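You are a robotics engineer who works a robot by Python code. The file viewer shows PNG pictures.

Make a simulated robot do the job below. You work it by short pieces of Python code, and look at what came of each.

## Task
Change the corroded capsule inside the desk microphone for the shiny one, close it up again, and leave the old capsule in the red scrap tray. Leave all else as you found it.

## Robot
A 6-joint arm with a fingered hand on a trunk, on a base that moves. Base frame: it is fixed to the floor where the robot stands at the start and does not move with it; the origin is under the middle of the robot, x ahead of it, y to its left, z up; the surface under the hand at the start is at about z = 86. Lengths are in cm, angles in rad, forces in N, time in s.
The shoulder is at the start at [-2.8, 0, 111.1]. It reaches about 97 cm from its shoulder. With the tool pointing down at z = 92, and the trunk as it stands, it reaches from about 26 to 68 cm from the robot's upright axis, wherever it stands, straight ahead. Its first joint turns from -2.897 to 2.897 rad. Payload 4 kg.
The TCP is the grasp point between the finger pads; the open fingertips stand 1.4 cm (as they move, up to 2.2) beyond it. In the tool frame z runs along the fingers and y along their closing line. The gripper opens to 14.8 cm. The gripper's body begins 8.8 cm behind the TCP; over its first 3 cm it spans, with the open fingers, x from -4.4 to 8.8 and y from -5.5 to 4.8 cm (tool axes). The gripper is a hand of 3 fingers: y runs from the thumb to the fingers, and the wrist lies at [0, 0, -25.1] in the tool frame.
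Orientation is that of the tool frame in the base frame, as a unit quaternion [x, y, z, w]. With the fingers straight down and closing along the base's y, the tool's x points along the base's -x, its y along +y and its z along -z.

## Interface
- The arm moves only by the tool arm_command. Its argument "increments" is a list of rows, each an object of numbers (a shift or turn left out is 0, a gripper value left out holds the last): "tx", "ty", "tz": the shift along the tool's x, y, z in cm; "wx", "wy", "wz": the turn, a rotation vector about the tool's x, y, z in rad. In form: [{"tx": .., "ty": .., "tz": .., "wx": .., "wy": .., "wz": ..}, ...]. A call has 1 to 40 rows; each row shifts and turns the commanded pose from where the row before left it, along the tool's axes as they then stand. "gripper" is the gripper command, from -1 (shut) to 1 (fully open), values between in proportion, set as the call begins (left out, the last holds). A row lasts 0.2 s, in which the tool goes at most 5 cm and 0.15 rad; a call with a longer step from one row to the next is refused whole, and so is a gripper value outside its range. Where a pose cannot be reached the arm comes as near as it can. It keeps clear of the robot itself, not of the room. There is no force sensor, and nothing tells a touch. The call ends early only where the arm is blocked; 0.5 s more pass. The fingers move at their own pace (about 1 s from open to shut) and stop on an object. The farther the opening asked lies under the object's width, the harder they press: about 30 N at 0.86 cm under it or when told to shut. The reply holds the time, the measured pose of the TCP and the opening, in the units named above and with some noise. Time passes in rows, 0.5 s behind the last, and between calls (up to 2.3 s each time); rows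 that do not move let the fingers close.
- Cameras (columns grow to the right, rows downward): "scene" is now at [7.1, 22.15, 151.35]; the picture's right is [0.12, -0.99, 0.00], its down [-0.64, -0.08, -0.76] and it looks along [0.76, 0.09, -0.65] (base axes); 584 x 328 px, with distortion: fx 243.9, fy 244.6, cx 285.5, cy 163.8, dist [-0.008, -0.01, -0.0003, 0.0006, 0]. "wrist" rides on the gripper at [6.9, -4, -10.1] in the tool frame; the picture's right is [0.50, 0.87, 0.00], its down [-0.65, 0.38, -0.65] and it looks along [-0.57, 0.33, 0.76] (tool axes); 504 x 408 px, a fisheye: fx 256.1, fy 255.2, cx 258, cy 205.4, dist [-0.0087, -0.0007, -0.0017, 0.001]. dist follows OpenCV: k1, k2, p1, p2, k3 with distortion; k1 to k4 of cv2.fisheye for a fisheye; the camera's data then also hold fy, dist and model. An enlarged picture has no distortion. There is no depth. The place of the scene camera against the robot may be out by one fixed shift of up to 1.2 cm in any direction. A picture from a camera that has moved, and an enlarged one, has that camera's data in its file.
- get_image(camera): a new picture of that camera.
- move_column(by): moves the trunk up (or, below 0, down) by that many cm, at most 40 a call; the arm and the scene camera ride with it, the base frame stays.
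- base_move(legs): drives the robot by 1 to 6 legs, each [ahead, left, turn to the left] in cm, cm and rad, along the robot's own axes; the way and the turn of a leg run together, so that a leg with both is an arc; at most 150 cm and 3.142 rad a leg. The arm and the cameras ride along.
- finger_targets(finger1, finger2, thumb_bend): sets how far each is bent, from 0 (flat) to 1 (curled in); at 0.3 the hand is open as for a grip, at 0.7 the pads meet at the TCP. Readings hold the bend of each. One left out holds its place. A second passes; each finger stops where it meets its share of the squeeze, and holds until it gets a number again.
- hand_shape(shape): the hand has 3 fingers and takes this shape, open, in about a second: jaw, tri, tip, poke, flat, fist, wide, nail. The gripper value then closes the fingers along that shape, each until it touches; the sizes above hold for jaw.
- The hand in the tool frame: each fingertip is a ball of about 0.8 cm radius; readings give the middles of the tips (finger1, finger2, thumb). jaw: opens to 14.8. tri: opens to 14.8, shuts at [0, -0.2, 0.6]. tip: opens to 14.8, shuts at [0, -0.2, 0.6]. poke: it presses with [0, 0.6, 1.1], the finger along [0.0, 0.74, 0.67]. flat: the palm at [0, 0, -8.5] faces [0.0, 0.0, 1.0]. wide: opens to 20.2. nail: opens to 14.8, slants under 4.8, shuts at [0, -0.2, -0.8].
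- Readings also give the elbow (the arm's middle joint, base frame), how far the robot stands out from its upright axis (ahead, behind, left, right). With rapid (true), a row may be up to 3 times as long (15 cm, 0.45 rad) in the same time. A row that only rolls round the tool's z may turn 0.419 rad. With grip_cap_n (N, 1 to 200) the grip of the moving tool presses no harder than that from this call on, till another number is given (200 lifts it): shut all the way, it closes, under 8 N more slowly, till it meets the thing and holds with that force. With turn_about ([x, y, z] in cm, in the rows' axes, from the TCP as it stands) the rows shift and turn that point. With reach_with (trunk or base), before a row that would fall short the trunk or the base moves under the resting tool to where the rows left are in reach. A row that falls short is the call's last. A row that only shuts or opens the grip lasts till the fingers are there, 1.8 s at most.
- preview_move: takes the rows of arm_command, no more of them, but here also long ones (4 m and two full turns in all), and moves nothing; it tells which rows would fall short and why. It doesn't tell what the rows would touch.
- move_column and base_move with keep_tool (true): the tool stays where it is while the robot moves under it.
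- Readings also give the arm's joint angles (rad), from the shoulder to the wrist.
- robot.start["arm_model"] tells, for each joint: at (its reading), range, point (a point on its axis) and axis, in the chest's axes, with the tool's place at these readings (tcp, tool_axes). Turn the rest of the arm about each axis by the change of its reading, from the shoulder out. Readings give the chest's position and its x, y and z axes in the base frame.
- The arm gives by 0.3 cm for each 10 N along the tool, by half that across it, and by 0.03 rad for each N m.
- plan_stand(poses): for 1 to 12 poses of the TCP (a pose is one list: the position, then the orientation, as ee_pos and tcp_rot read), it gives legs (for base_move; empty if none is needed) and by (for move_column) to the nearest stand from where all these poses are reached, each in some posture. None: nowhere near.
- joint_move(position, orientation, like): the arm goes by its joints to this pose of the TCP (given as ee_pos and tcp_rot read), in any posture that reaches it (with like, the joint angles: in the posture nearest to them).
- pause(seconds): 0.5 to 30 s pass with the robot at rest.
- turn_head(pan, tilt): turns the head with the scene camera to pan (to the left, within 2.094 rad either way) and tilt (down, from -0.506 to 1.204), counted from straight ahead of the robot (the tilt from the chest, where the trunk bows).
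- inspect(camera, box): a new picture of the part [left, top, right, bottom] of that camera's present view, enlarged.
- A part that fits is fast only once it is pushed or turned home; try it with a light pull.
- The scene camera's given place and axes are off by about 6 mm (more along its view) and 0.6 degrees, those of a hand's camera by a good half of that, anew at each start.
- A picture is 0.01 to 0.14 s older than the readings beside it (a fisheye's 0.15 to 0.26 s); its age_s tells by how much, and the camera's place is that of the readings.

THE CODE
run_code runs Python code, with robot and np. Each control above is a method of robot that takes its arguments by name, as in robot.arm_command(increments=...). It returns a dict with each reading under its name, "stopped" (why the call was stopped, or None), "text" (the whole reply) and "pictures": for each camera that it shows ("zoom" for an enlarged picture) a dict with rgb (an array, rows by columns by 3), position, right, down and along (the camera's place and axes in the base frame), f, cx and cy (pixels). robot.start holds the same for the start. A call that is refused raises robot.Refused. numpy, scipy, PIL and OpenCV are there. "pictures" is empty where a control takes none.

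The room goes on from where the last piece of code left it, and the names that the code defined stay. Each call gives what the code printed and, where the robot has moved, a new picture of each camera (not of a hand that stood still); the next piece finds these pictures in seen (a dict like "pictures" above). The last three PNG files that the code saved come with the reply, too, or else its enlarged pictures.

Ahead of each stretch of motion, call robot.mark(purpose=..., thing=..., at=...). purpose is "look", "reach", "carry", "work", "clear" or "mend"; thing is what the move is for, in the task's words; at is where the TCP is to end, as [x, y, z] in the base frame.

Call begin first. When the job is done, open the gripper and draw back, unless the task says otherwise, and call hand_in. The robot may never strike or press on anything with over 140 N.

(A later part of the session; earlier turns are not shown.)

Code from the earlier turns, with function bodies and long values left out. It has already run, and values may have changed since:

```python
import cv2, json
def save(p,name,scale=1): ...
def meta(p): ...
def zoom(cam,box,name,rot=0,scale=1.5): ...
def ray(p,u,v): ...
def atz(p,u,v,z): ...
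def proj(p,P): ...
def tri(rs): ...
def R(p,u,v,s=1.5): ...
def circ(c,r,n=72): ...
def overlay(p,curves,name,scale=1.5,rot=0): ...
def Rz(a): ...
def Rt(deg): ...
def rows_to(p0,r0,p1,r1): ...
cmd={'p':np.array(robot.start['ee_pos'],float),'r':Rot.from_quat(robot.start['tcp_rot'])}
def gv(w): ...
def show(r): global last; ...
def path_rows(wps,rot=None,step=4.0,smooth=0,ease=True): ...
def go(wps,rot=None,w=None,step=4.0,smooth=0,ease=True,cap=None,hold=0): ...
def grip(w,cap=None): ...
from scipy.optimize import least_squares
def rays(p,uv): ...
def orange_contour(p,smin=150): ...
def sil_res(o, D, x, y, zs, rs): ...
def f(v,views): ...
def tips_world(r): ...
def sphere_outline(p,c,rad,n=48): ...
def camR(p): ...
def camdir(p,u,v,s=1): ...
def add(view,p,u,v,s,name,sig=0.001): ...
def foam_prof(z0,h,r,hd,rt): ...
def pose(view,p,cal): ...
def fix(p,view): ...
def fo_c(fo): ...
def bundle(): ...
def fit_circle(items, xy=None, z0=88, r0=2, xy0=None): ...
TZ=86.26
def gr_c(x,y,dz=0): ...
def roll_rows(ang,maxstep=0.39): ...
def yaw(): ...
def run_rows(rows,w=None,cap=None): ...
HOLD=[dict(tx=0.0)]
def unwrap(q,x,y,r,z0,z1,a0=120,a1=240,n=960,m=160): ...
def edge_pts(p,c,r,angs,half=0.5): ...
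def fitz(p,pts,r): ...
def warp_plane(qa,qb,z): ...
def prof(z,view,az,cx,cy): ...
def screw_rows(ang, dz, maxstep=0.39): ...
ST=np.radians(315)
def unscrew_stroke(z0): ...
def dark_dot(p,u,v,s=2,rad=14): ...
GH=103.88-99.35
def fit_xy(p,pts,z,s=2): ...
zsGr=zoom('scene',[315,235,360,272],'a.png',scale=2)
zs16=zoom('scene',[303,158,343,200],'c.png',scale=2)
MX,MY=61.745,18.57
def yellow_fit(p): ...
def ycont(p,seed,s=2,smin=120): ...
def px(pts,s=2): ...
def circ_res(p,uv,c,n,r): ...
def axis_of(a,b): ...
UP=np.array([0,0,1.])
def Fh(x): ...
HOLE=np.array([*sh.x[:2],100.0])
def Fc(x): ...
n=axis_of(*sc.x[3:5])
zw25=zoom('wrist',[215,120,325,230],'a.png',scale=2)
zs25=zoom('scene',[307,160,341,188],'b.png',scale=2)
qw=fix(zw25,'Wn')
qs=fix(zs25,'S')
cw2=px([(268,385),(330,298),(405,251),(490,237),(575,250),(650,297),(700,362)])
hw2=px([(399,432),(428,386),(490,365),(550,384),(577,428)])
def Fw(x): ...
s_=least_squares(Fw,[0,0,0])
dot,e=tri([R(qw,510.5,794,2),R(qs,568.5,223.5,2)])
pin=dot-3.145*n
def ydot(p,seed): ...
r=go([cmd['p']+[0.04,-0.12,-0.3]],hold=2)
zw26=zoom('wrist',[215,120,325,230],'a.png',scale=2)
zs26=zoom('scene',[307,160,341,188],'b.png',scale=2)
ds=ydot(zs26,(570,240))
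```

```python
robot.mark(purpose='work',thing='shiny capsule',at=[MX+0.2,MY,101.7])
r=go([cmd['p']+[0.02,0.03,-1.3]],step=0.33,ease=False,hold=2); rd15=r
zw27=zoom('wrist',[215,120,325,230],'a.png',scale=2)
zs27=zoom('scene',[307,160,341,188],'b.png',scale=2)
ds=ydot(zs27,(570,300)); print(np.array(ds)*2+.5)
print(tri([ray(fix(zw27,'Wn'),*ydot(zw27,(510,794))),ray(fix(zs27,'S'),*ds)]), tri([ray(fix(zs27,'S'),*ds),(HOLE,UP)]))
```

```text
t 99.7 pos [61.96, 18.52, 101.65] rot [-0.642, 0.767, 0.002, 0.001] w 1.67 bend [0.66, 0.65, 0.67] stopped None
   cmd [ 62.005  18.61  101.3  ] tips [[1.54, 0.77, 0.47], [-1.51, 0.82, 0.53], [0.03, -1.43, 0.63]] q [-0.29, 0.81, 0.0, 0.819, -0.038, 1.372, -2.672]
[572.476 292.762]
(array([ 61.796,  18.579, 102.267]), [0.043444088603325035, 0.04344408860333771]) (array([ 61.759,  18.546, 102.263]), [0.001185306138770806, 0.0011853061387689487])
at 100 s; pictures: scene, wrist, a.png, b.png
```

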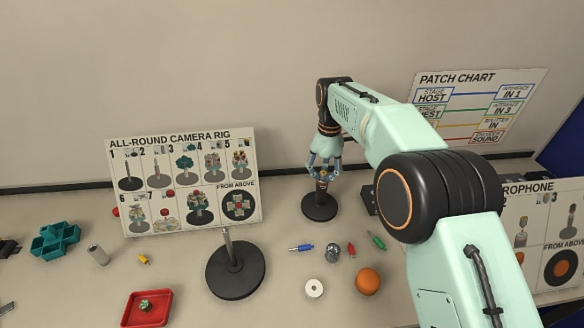

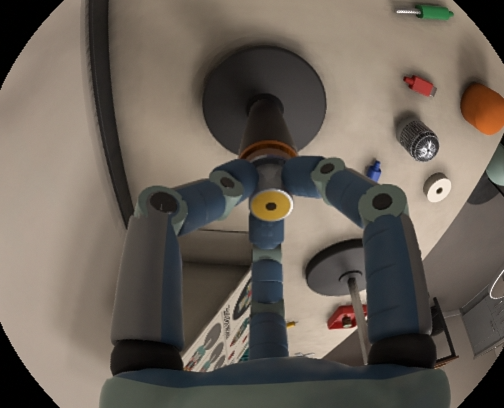

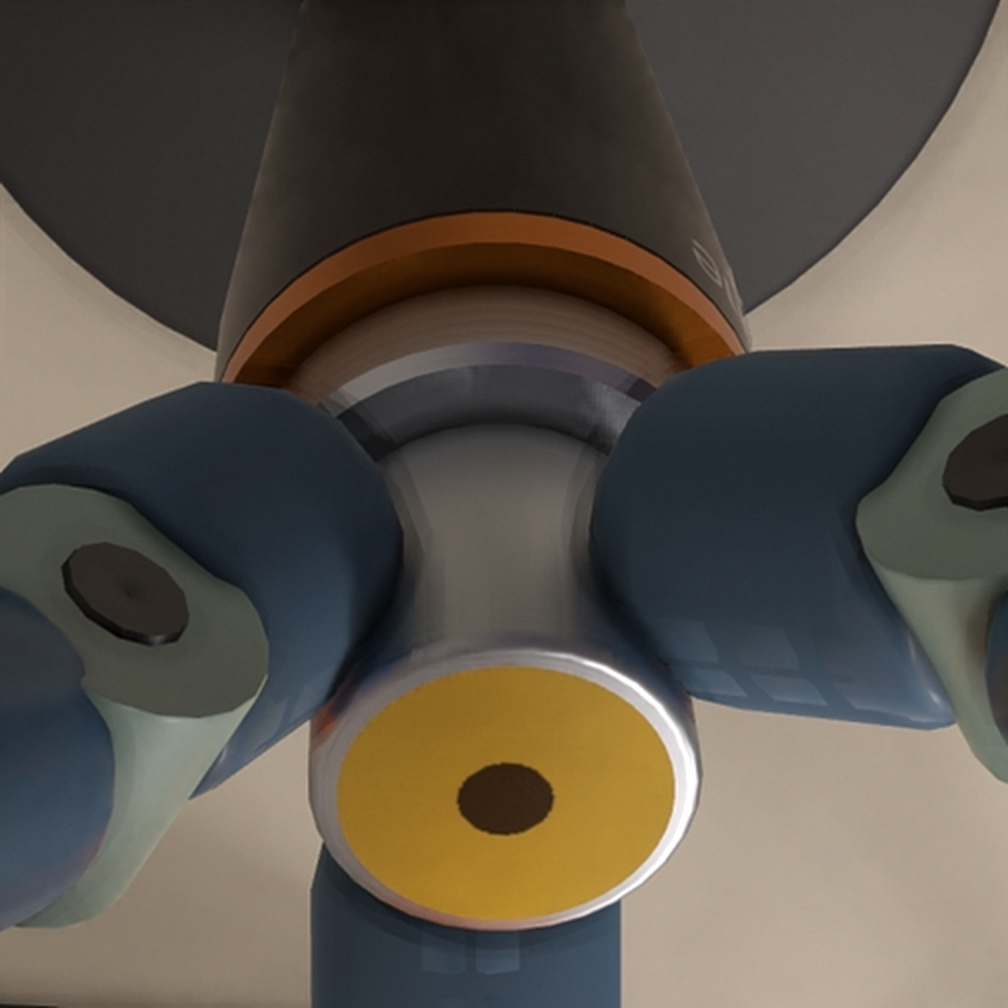

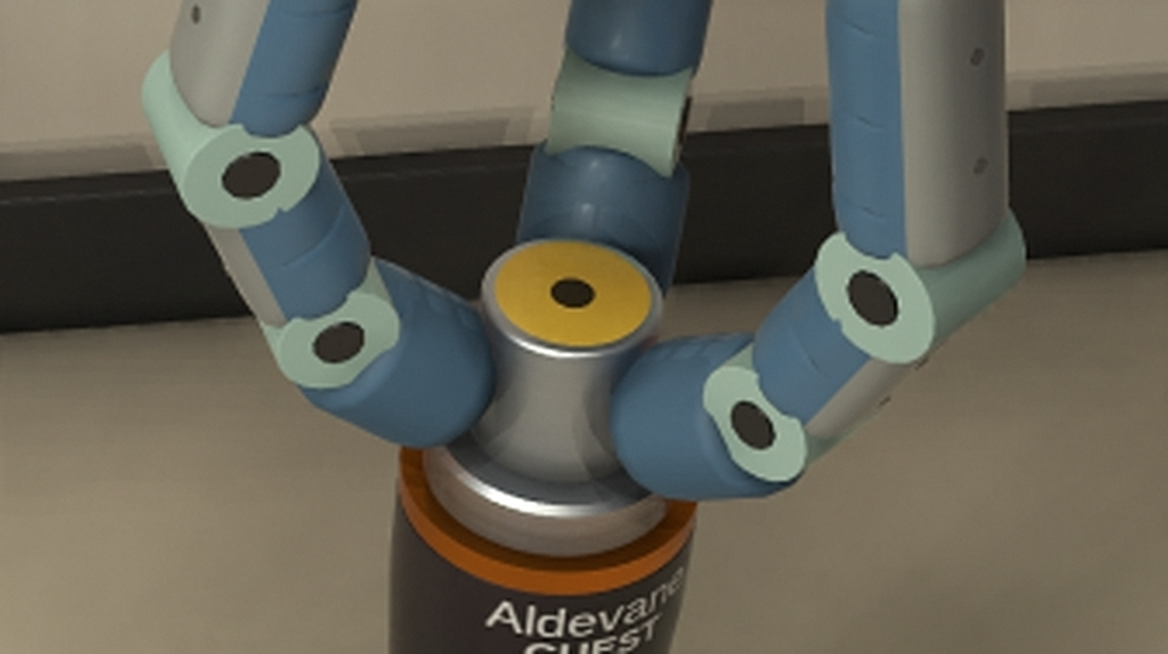

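```python
print('old top',tri([R(fix(zs16,'S'),591.5,227.5,2),(HOLE,UP)]))
def captop():
    z=zoom('scene',[307,160,341,188],'b.png',scale=2); ds=ydot(z,(570,290)); return tri([ray(fix(z,'S'),*ds),(HOLE,UP)])
r=go([cmd['p']+[0,0,-0.2]],hold=1); print(captop())
r=go([cmd['p']+[0,0,0.72]],step=0.36,ease=False,hold=2); print(captop())
zw28=zoom('wrist',[215,120,325,230],'a.png',scale=2)
```

```text
old top (array([ 61.759,  18.547, 102.221]), [0.002210042860165501, 0.0022100428601644056])
t 100.2 pos [61.98, 18.53, 101.62] rot [-0.643, 0.766, 0.002, 0.001] w 1.71 bend [0.66, 0.65, 0.66] stopped None
   cmd [ 62.005  18.61  101.1  ] tips [[1.54, 0.77, 0.47], [-1.51, 0.82, 0.53], [0.03, -1.43, 0.63]] q [-0.29, 0.813, 0.0, 0.813, -0.038, 1.374, -2.672]
(array([ 61.759,  18.545, 102.269]), [8.713724962488191e-05, 8.713724962252952e-05])
t 101.1 pos [61.99, 18.55, 101.7] rot [-0.642, 0.766, 0.001, 0.0] w 1.71 bend [0.65, 0.65, 0.66] stopped None
   cmd [ 62.005  18.61  101.82 ] tips [[1.54, 0.77, 0.47], [-1.51, 0.82, 0.53], [0.03, -1.43, 0.63]] q [-0.29, 0.817, 0.0, 0.805, -0.04, 1.384, -2.67]
(array([ 61.759,  18.547, 102.264]), [0.0014173496738504629, 0.001417349673843488])
at 101 s; pictures: scene, wrist, b.png, a.png
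```

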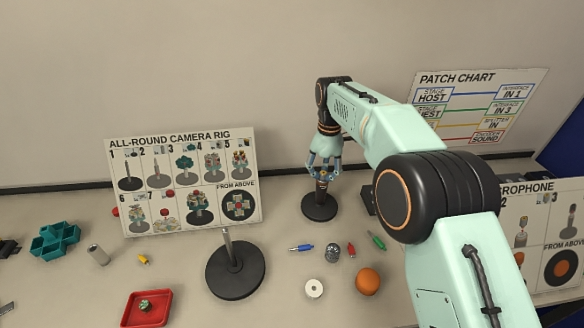

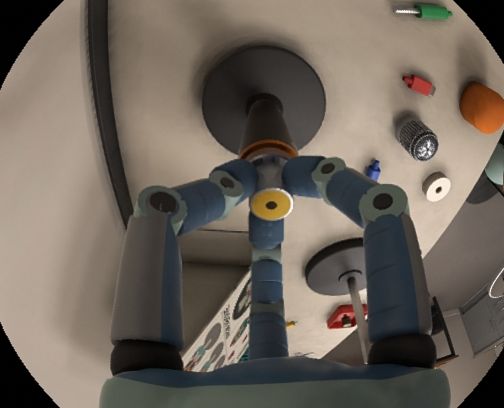

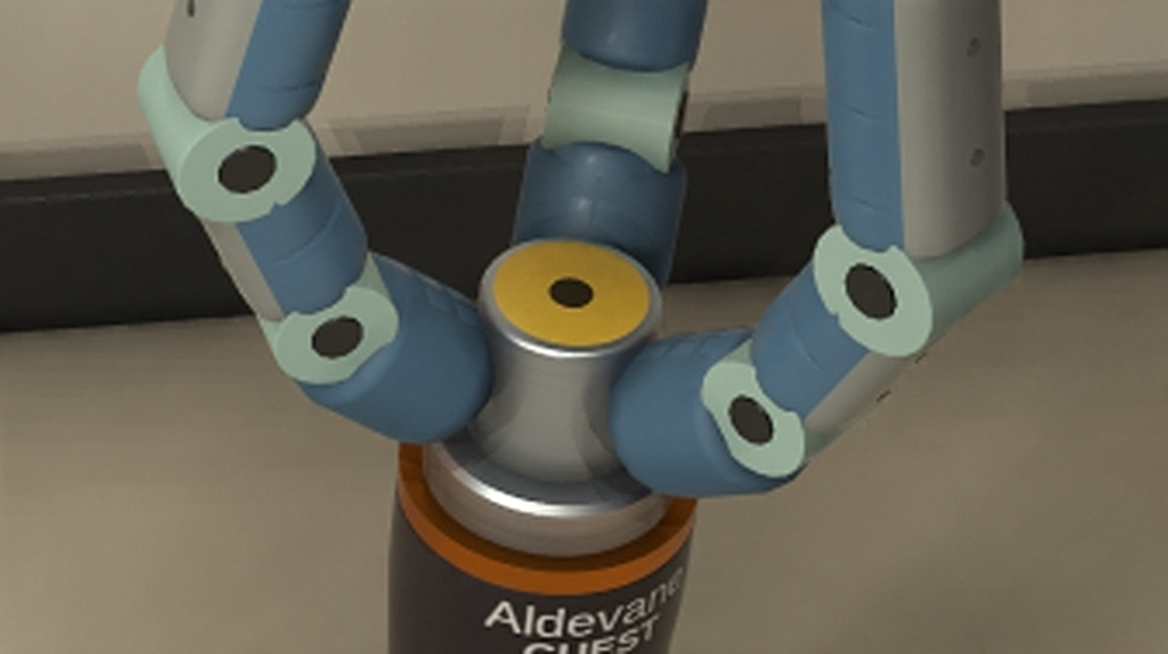

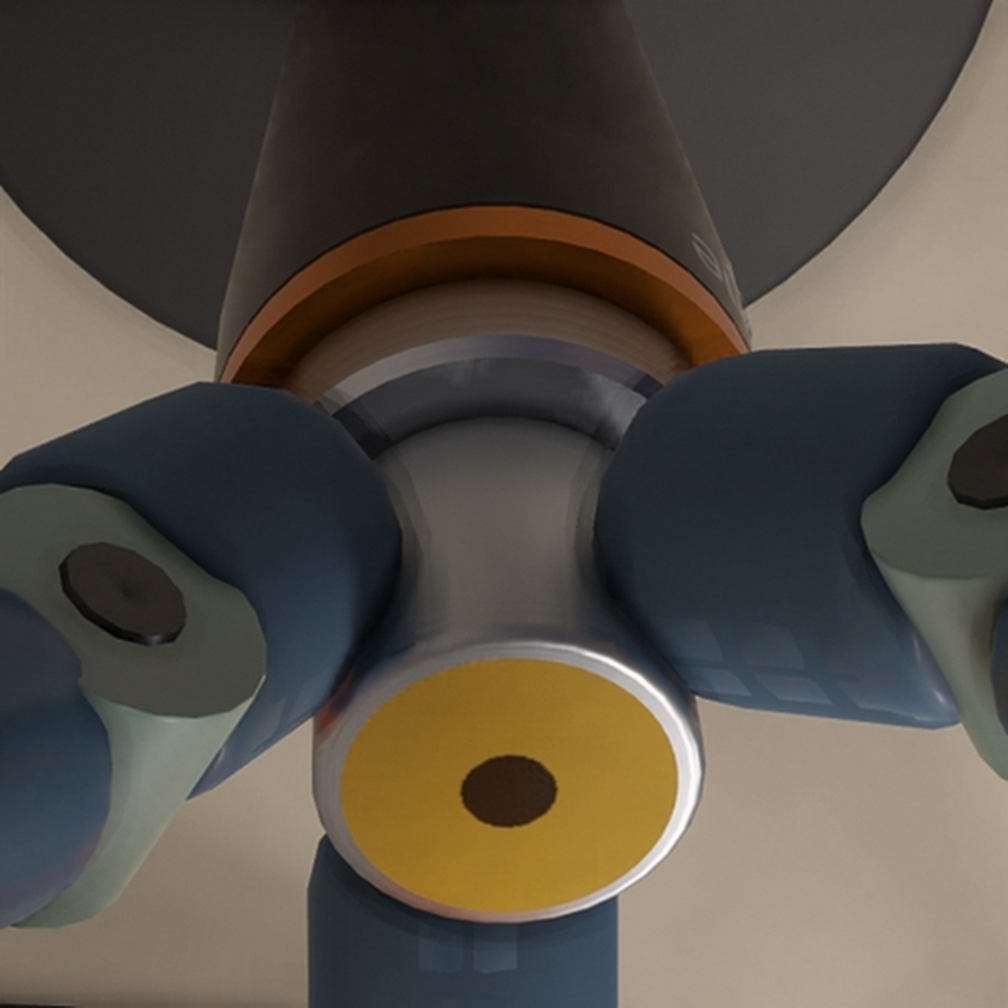

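```python
MX,MY=HOLE[:2]
robot.mark(purpose='clear',thing='shiny capsule',at=[MX,MY,107])
r=grip(5.8)
GP=atz(fix(zsGr,'S'),516/2-.25,222/2-.25,TZ+GH); print(GP)
robot.mark(purpose='reach',thing='grille of the desk microphone',at=[GP[0],GP[1],88.75])
c=cmd['p'].copy()
r=go([c+[0,0,6.5],(52,16.5,106.5),(GP[0],GP[1],98),(GP[0],GP[1],88.7)],step=3.4,smooth=2,hold=2); rd16=r
zw29=zoom('wrist',[170,110,360,300],'a.png',scale=2)
zs29=zoom('scene',[305,163,341,195],'b.png',scale=2)
```

```text
t 102.3 pos [61.95, 18.63, 101.98] rot [-0.642, 0.766, 0.002, 0.001] w 5.76 bend [0.54, 0.54, 0.54] stopped None
   cmd [ 62.005  18.61  101.82 ] tips [[3.21, 1.83, 0.58], [-3.19, 1.79, 0.58], [0.0, -3.63, 0.6]] q [-0.29, 0.813, 0.0, 0.801, -0.038, 1.389, -2.672]
[44.512 14.528 90.79 ]
t 105.6 pos [44.44, 14.43, 88.46] rot [-0.642, 0.766, 0.002, 0.001] w 5.75 bend [0.54, 0.54, 0.54] stopped None
   cmd [44.512 14.528 88.7  ] tips [[3.21, 1.83, 0.58], [-3.19, 1.79, 0.58], [0.0, -3.63, 0.6]] q [-0.3, 0.503, 0.0, 1.847, -0.066, 0.656, -2.616]
at 106 s; pictures: scene, wrist, a.png, b.png
```

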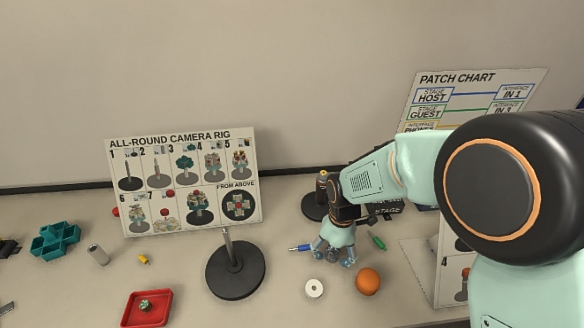

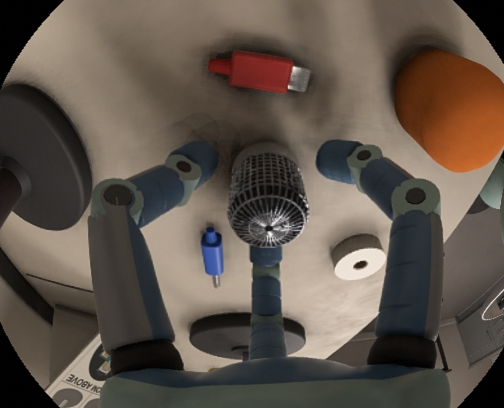

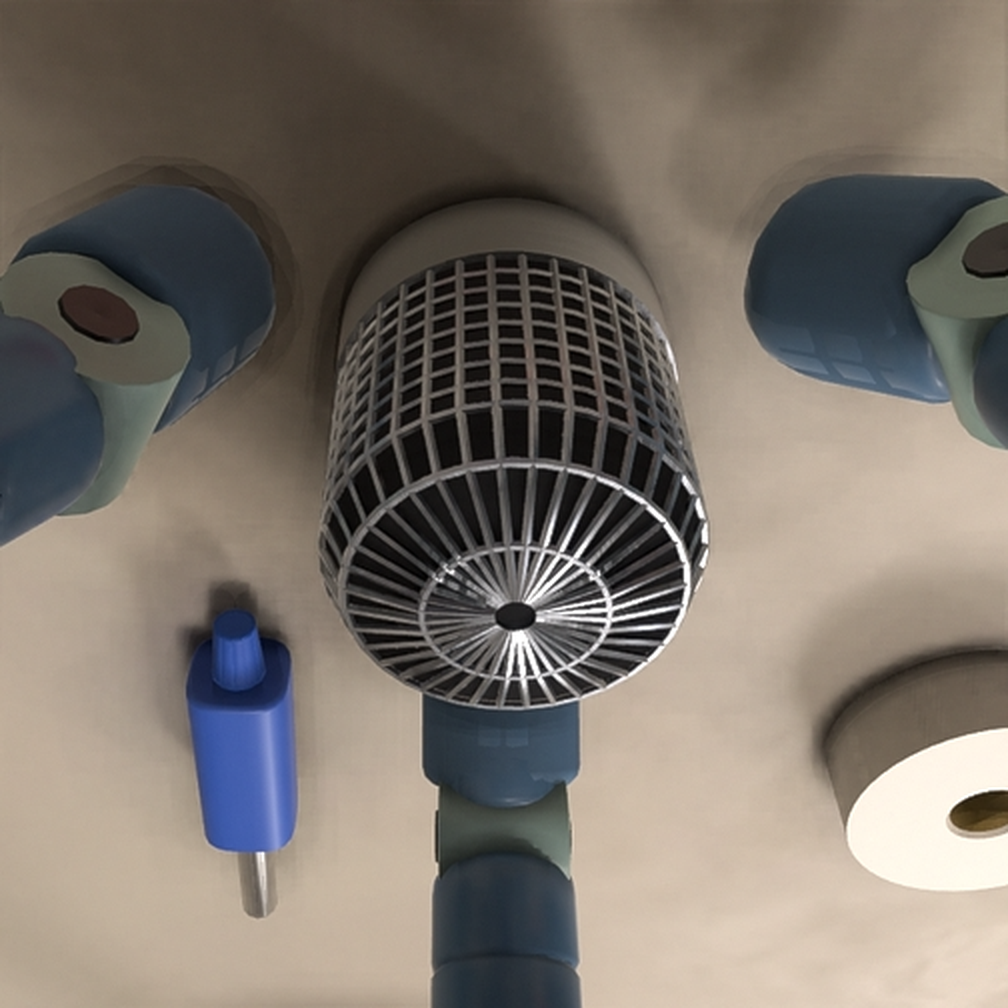

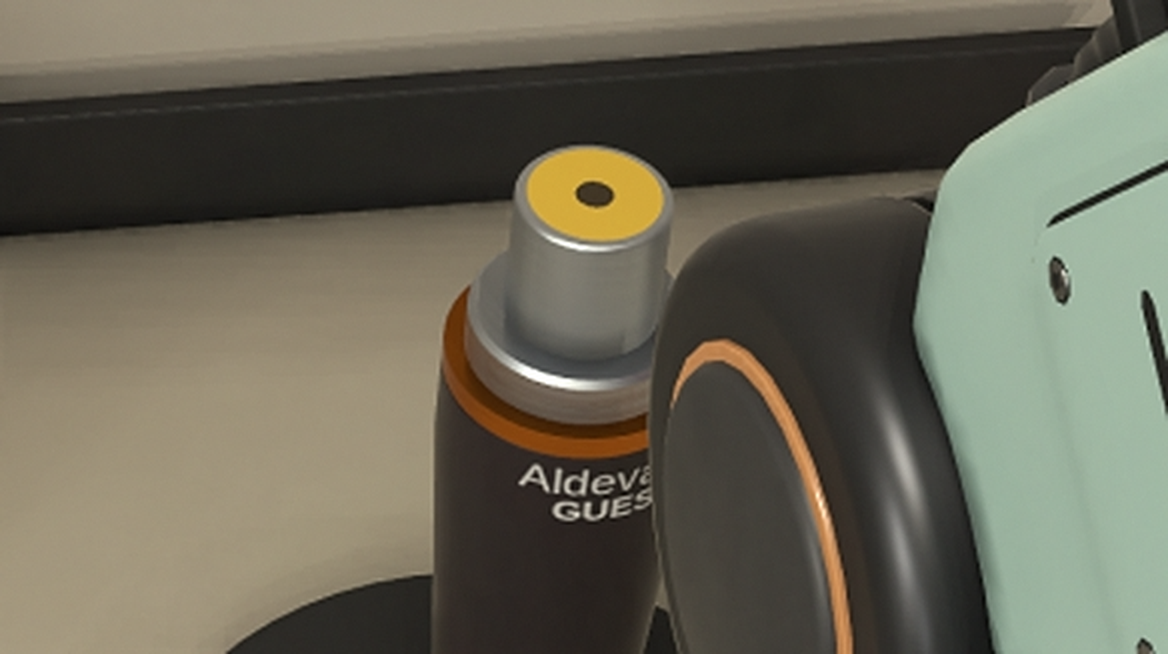

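```python
r=grip(0,cap=20); rg2=r
zw30=zoom('wrist',[170,110,360,300],'c.png',scale=2)
robot.mark(purpose='carry',thing='grille of the desk microphone',at=[MX,MY,102.4])
c=cmd['p'].copy()
r=go([c+[0,0,9],(52,16.5,107.5),(MX+0.1,MY+0.05,110),(MX+0.1,MY+0.05,105.6)],step=3.4,smooth=2,hold=2); rd17=r
zw31=zoom('wrist',[195,110,335,250],'a.png',scale=2)
zs31=zoom('scene',[305,153,343,190],'b.png',scale=2)
```

```text
t 107.2 pos [44.43, 14.43, 88.45] rot [-0.642, 0.766, 0.002, 0.001] w 3.42 bend [0.62, 0.62, 0.61] stopped None
   cmd [44.512 14.528 88.7  ] tips [[2.11, 1.15, 0.48], [-2.06, 1.25, 0.5], [0.09, -2.3, 0.47]] q [-0.3, 0.503, 0.0, 1.847, -0.066, 0.656, -2.616]
t 110.3 pos [61.78, 18.56, 105.64] rot [-0.642, 0.766, 0.002, 0.001] w 3.38 bend [0.62, 0.61, 0.61] stopped None
   cmd [ 61.859  18.595 105.6  ] tips [[2.0, 1.18, 0.53], [-2.06, 1.25, 0.5], [0.09, -2.3, 0.47]] q [-0.295, 0.805, 0.0, 0.709, -0.04, 1.491, -2.67]
at 110 s; pictures: scene, wrist, c.png, a.png, b.png
```

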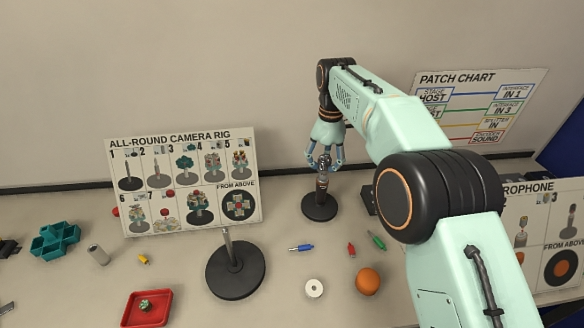

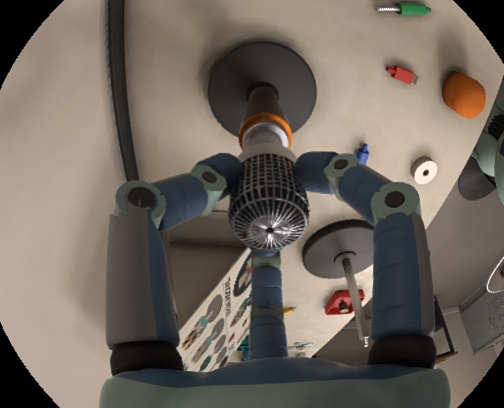

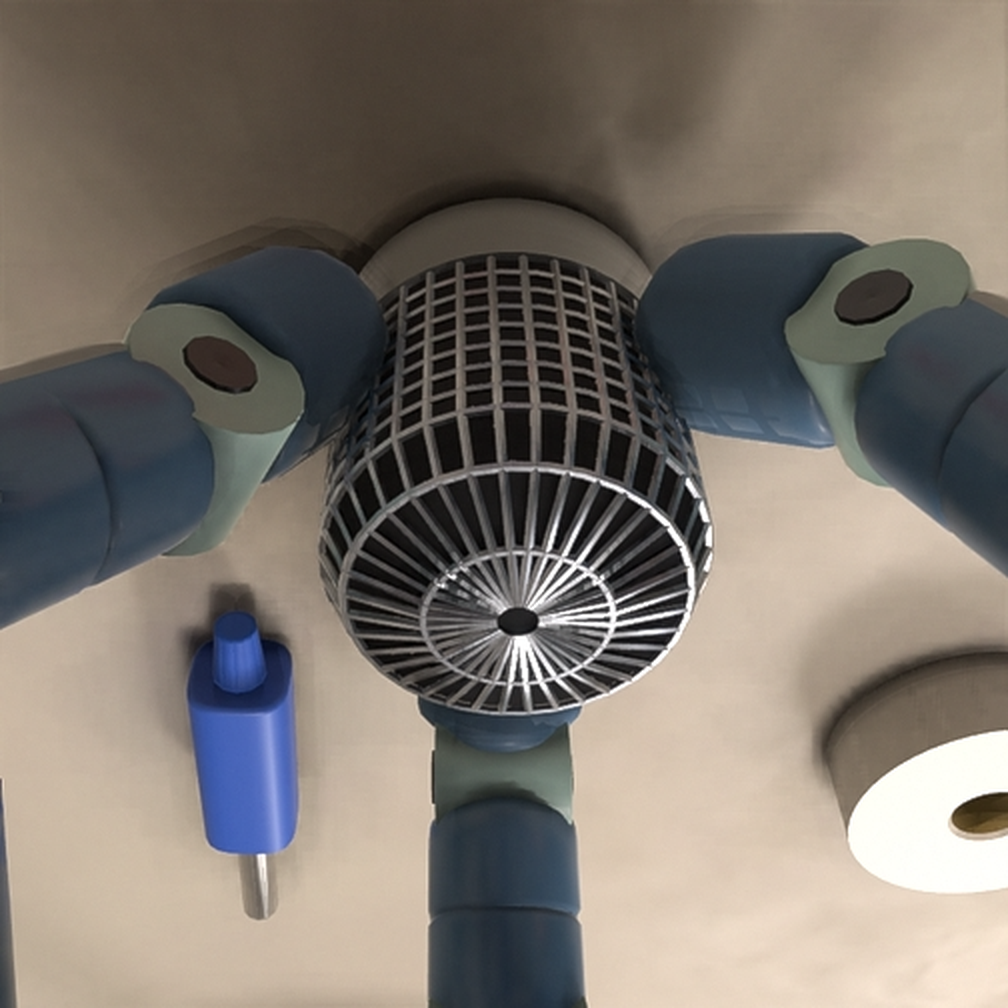

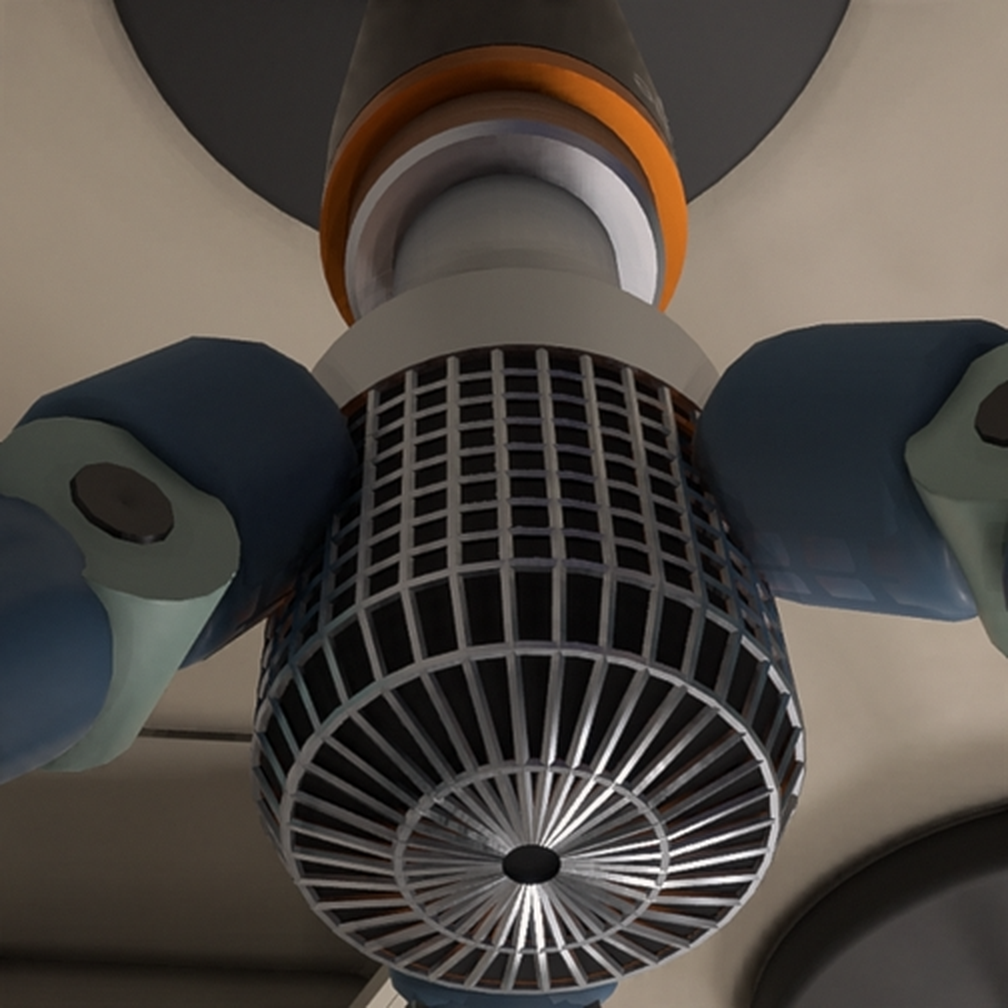

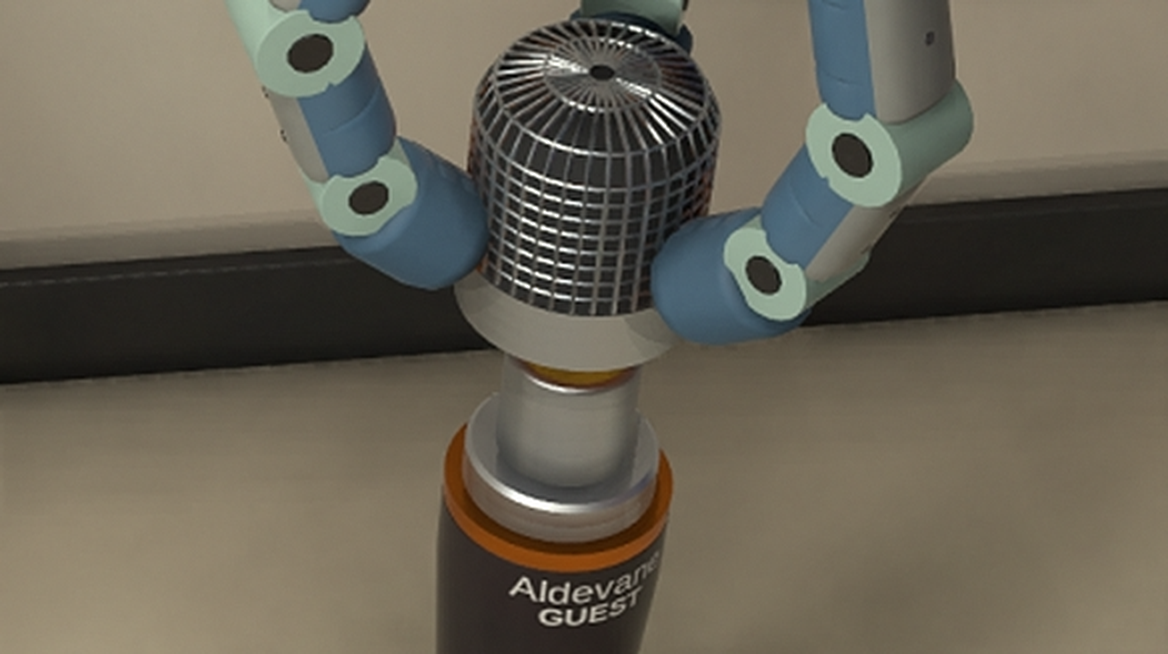

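```python
def wrist_reg(qw,qs,cw,dots,ringw=None):
    def Fw(x):
        q=dict(qw); q['position']=qw['position']+x
        return np.r_[circ_res(q,cw,HOLE,UP,1.55),tri([R(q,*dots[0],2),R(qs,*dots[1],2)])[1][0]*4,x*0.05]
    s_=least_squares(Fw,[0,0,0]); q=dict(qw); q['position']=qw['position']+s_.x; print('wrist shift',s_.x,np.std(s_.fun)); return q
qs=fix(zs31,'S'); dots=((531,864),(602,72))
qw=wrist_reg(fix(zw31,'Wn'),qs,px([(356,265),(385,187),(440,145),(505,133),(570,144),(628,187),(658,265)]),dots)
dot=tri([R(qw,*dots[0],2),R(qs,*dots[1],2)])[0]
rw=px([(312,372),(350,327),(400,294),(455,274),(510,268),(565,274),(620,291),(675,325),(718,372)]); rs_=px([(455,290),(470,325),(505,353),(570,372),(630,367),(675,343)])
def Fg(x):
    n_=axis_of(x[0],x[1]); c=dot-x[2]*n_
    return np.r_[circ_res(qw,rw,c,n_,x[3]),circ_res(qs,rs_,c,n_,x[3]),(x[3]-1.98)*0.3]
sg=least_squares(Fg,[0,0,4.55,2.0]); ng=axis_of(*sg.x[:2]); rim=dot-sg.x[2]*ng
print(sg.x,np.std(sg.fun),'tilt',np.degrees(sg.x[:2]),'dot',dot,'rim',rim,'HOLE-rim',HOLE-rim)
```

```text
wrist shift [ 0.037 -0.049  0.067] 0.009729126648825935
[0.002 0.001 4.66  1.978] 0.009572593281422615 tilt [0.088 0.07 ] dot [ 61.786  18.67  108.104] rim [ 61.779  18.665 103.443] HOLE-rim [-0.02  -0.12  -3.443]
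at 110 s; pictures: none, as the robot has not moved
```

```python
r=go([cmd['p']+[-0.02,-0.09,-3.15]],step=1.1,ease=False,hold=2); rd18=r
zw32=zoom('wrist',[195,110,335,250],'a.png',scale=2)
zs32=zoom('scene',[305,158,343,195],'b.png',scale=2)
```

```text
t 111.4 pos [62.05, 18.52, 102.58] rot [-0.642, 0.766, 0.002, 0.001] w 3.35 bend [0.62, 0.61, 0.61] stopped None
   cmd [ 61.839  18.505 102.45 ] tips [[2.15, 1.22, 0.52], [-2.11, 1.26, 0.45], [0.02, -2.2, 0.46]] q [-0.291, 0.815, 0.0, 0.785, -0.038, 1.405, -2.672]
at 111 s; pictures: scene, wrist, a.png, b.png
```

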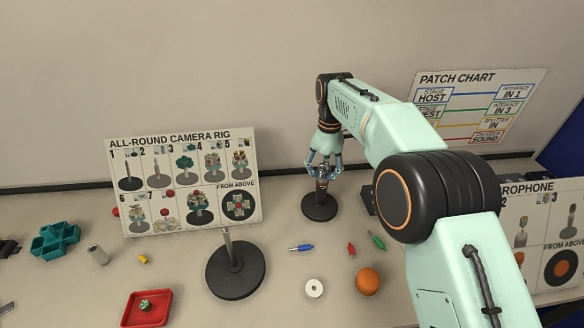

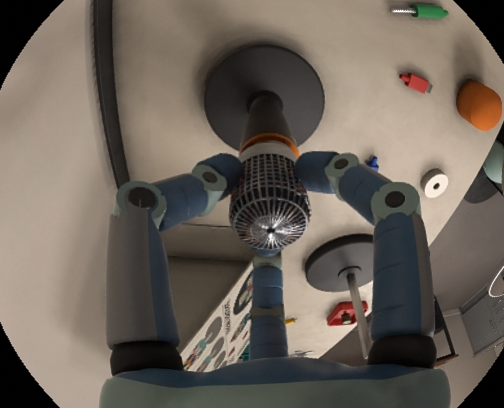

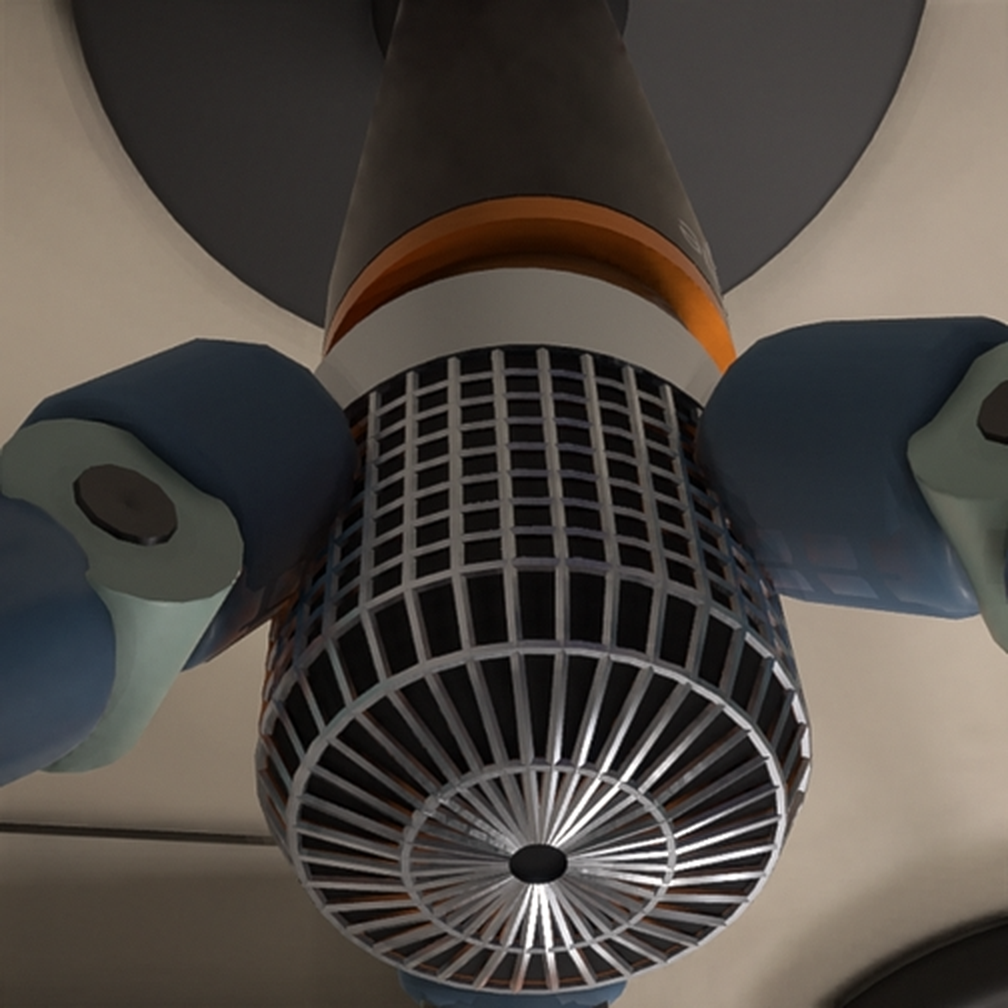

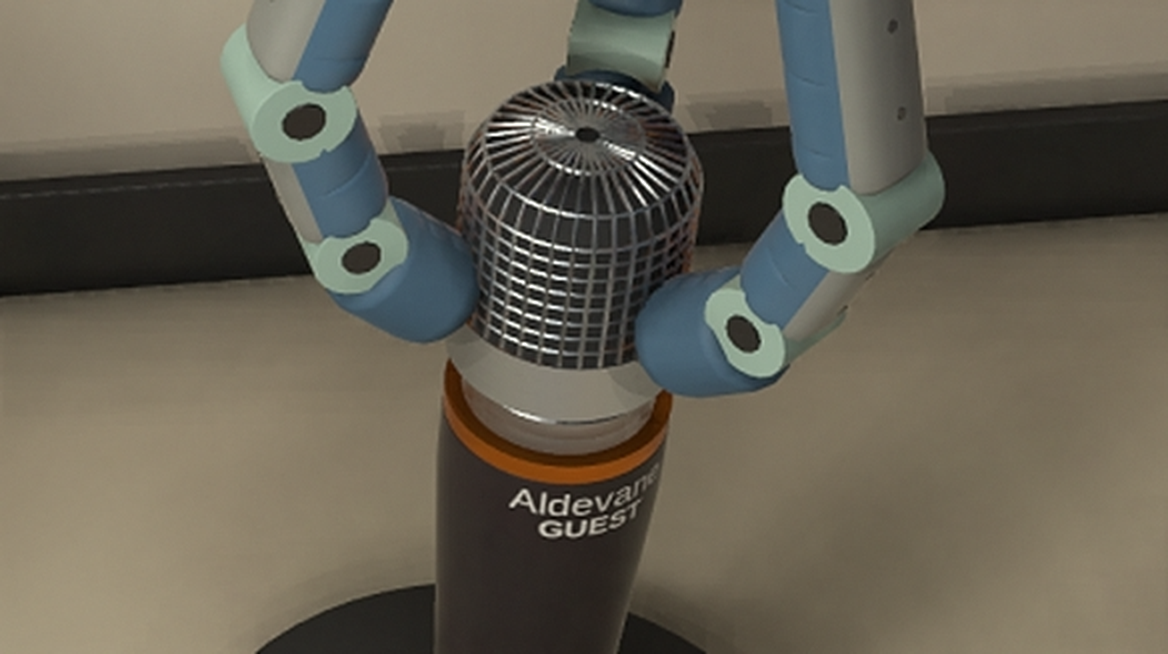

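```python
def grille_pose(zw_,zs_,dots,ringw,rimw,rims):
    qs=fix(zs_,'S'); qw=fix(zw_,'Wn')
    def Fw(x):
        q=dict(qw); q['position']=qw['position']+x
        return np.r_[circ_res(q,px(ringw),np.array([*HOLE[:2],99.24]),UP,1.93),tri([R(q,*dots[0],2),R(qs,*dots[1],2)])[1][0]*4,x*0.1]
    s_=least_squares(Fw,[0,0,0]); qw['position']=qw['position']+s_.x; print('wrist shift',s_.x,np.std(s_.fun))
    dot=tri([R(qw,*dots[0],2),R(qs,*dots[1],2)])[0]
    def Fg(x):
        n_=axis_of(x[0],x[1]); c=dot-4.66*n_
        return np.r_[circ_res(qw,px(rimw),c,n_,1.978),circ_res(qs,px(rims),c,n_,1.978)]
    sg=least_squares(Fg,[0,0]); rim=dot-4.66*axis_of(*sg.x)
    print(np.std(sg.fun),'tilt',np.degrees(sg.x),'dot',dot,'rim',rim,'HOLE-rim',HOLE-rim); return rim
rim=grille_pose(zw32,zs32,((538,863),(587,134)),[(328,350),(375,283),(440,235),(530,216),(610,231),(680,277),(735,365)],[(315,372),(355,325),(400,294),(455,274),(512,268),(565,274),(620,291),(675,325),(718,372)],[(447,345),(462,378),(500,408),(560,423),(620,416),(665,392)])
```

```text
wrist shift [-0.051 -0.037  0.064] 0.01672872377528547
0.031735299373147986 tilt [0.026 0.054] dot [ 61.88   18.596 104.868] rim [ 61.878  18.591 100.208] HOLE-rim [-0.118 -0.046 -0.208]
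at 111 s; pictures: none, as the robot has not moved
```

```python
robot.mark(purpose='work',thing='grille of the desk microphone',at=[MX,MY,101.8])
c=cmd['p'].copy()
r=go([c+[-0.1,-0.03,-0.12],c+[-0.1,-0.03,-0.72]],step=0.2,ease=False,hold=2); rd19=r
zw33=zoom('wrist',[195,110,335,250],'a.png',scale=2)
zs33=zoom('scene',[305,158,343,195],'b.png',scale=2)
```

```text
t 112.7 pos [61.79, 18.59, 101.97] rot [-0.643, 0.766, 0.001, 0.001] w 3.35 bend [0.62, 0.61, 0.61] stopped None
   cmd [ 61.739  18.475 101.73 ] tips [[1.98, 1.18, 0.49], [-2.07, 1.22, 0.47], [0.02, -2.2, 0.46]] q [-0.29, 0.803, 0.0, 0.82, -0.04, 1.377, -2.672]
at 113 s; pictures: scene, wrist, a.png, b.png
```

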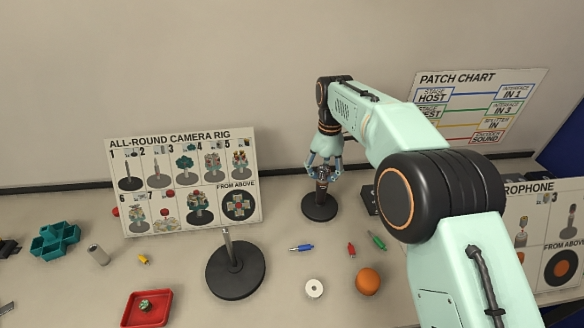

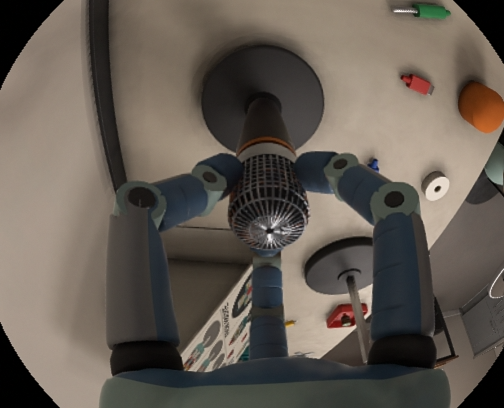

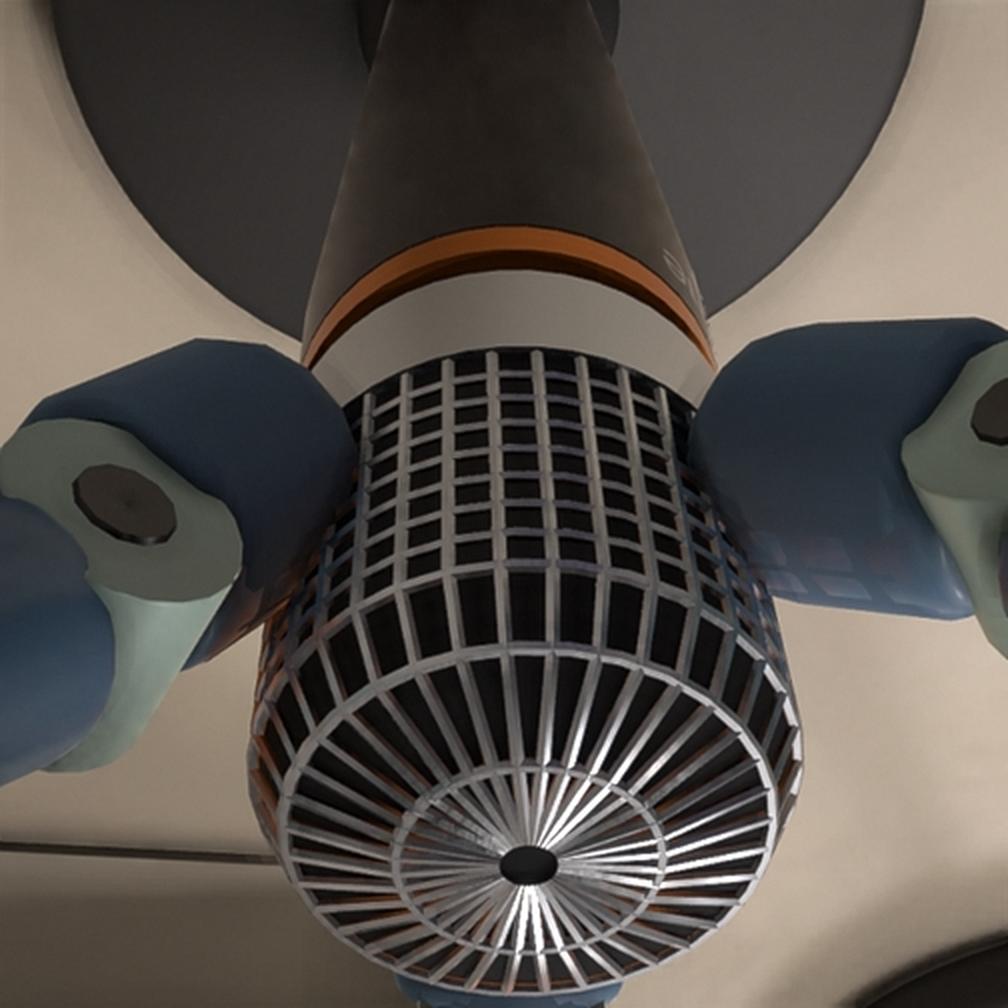

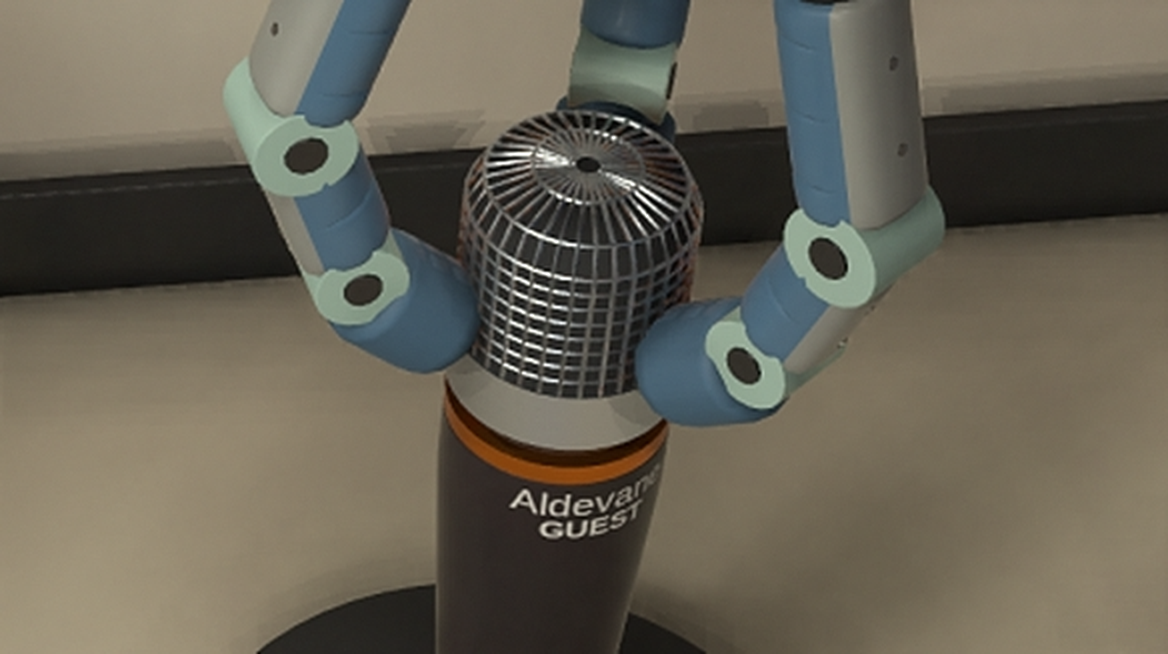

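```python
def seam(box=[235,125,300,175],name='b.png'):
    z=zoom('wrist',box,name,scale=2); im=np.asarray(z['rgb']).astype(float)
    col=im[:,242:262].mean(1); o=(col[:,0]-col[:,2])/(col.sum(1)+1e-6); g=col.mean(1)
    v0=np.argmax(o>0.2)                      # body -> orange
    v1=v0+5+np.argmax(o[v0+5:]<0.15)         # orange/gap -> band
    v2=v1+20+np.argmax(g[v1+20:]<0.72*np.median(g[v1+5:v1+20]))
    print('seam rows',v0,v1,v2,'ring+gap cm',round((v1-v0)/(v2-v1)*1.14,3)); return z
def label_strip(name='c.png'):
    z=zoom('scene',[303,158,343,200],'a.png',scale=2); return z
_=seam()
def screw_in(ang,dz):
    return run_rows([dict(tz=dz/2,wz=0.14)]+roll_rows(ang/2-0.14,0.4)+[dict(tz=dz/2,wz=0.14)]+roll_rows(ang/2-0.14,0.4)+HOLD*2)
r=screw_in(ST,0.12)
_=seam(); zl=label_strip()
```

```text
seam rows 155 205 289 ring+gap cm 0.679
t 116.5 pos [61.87, 18.47, 101.79] rot [0.887, -0.463, -0.001, -0.003] w 3.46 bend [0.62, 0.62, 0.61] stopped None
   cmd [ 61.739  18.475 101.61 ] tips [[1.98, 1.18, 0.49], [-2.07, 1.22, 0.47], [0.02, -2.27, 0.52]] q [-0.29, 0.799, 0.0, 0.833, -0.038, 1.367, 2.826]
   yaw 125.00000000000021 ["joints allow a turn about the tool's z of: [0.175, -5.76]"]
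seam rows 162 204 288 ring+gap cm 0.57
at 117 s; pictures: scene, wrist, b.png, a.png
```

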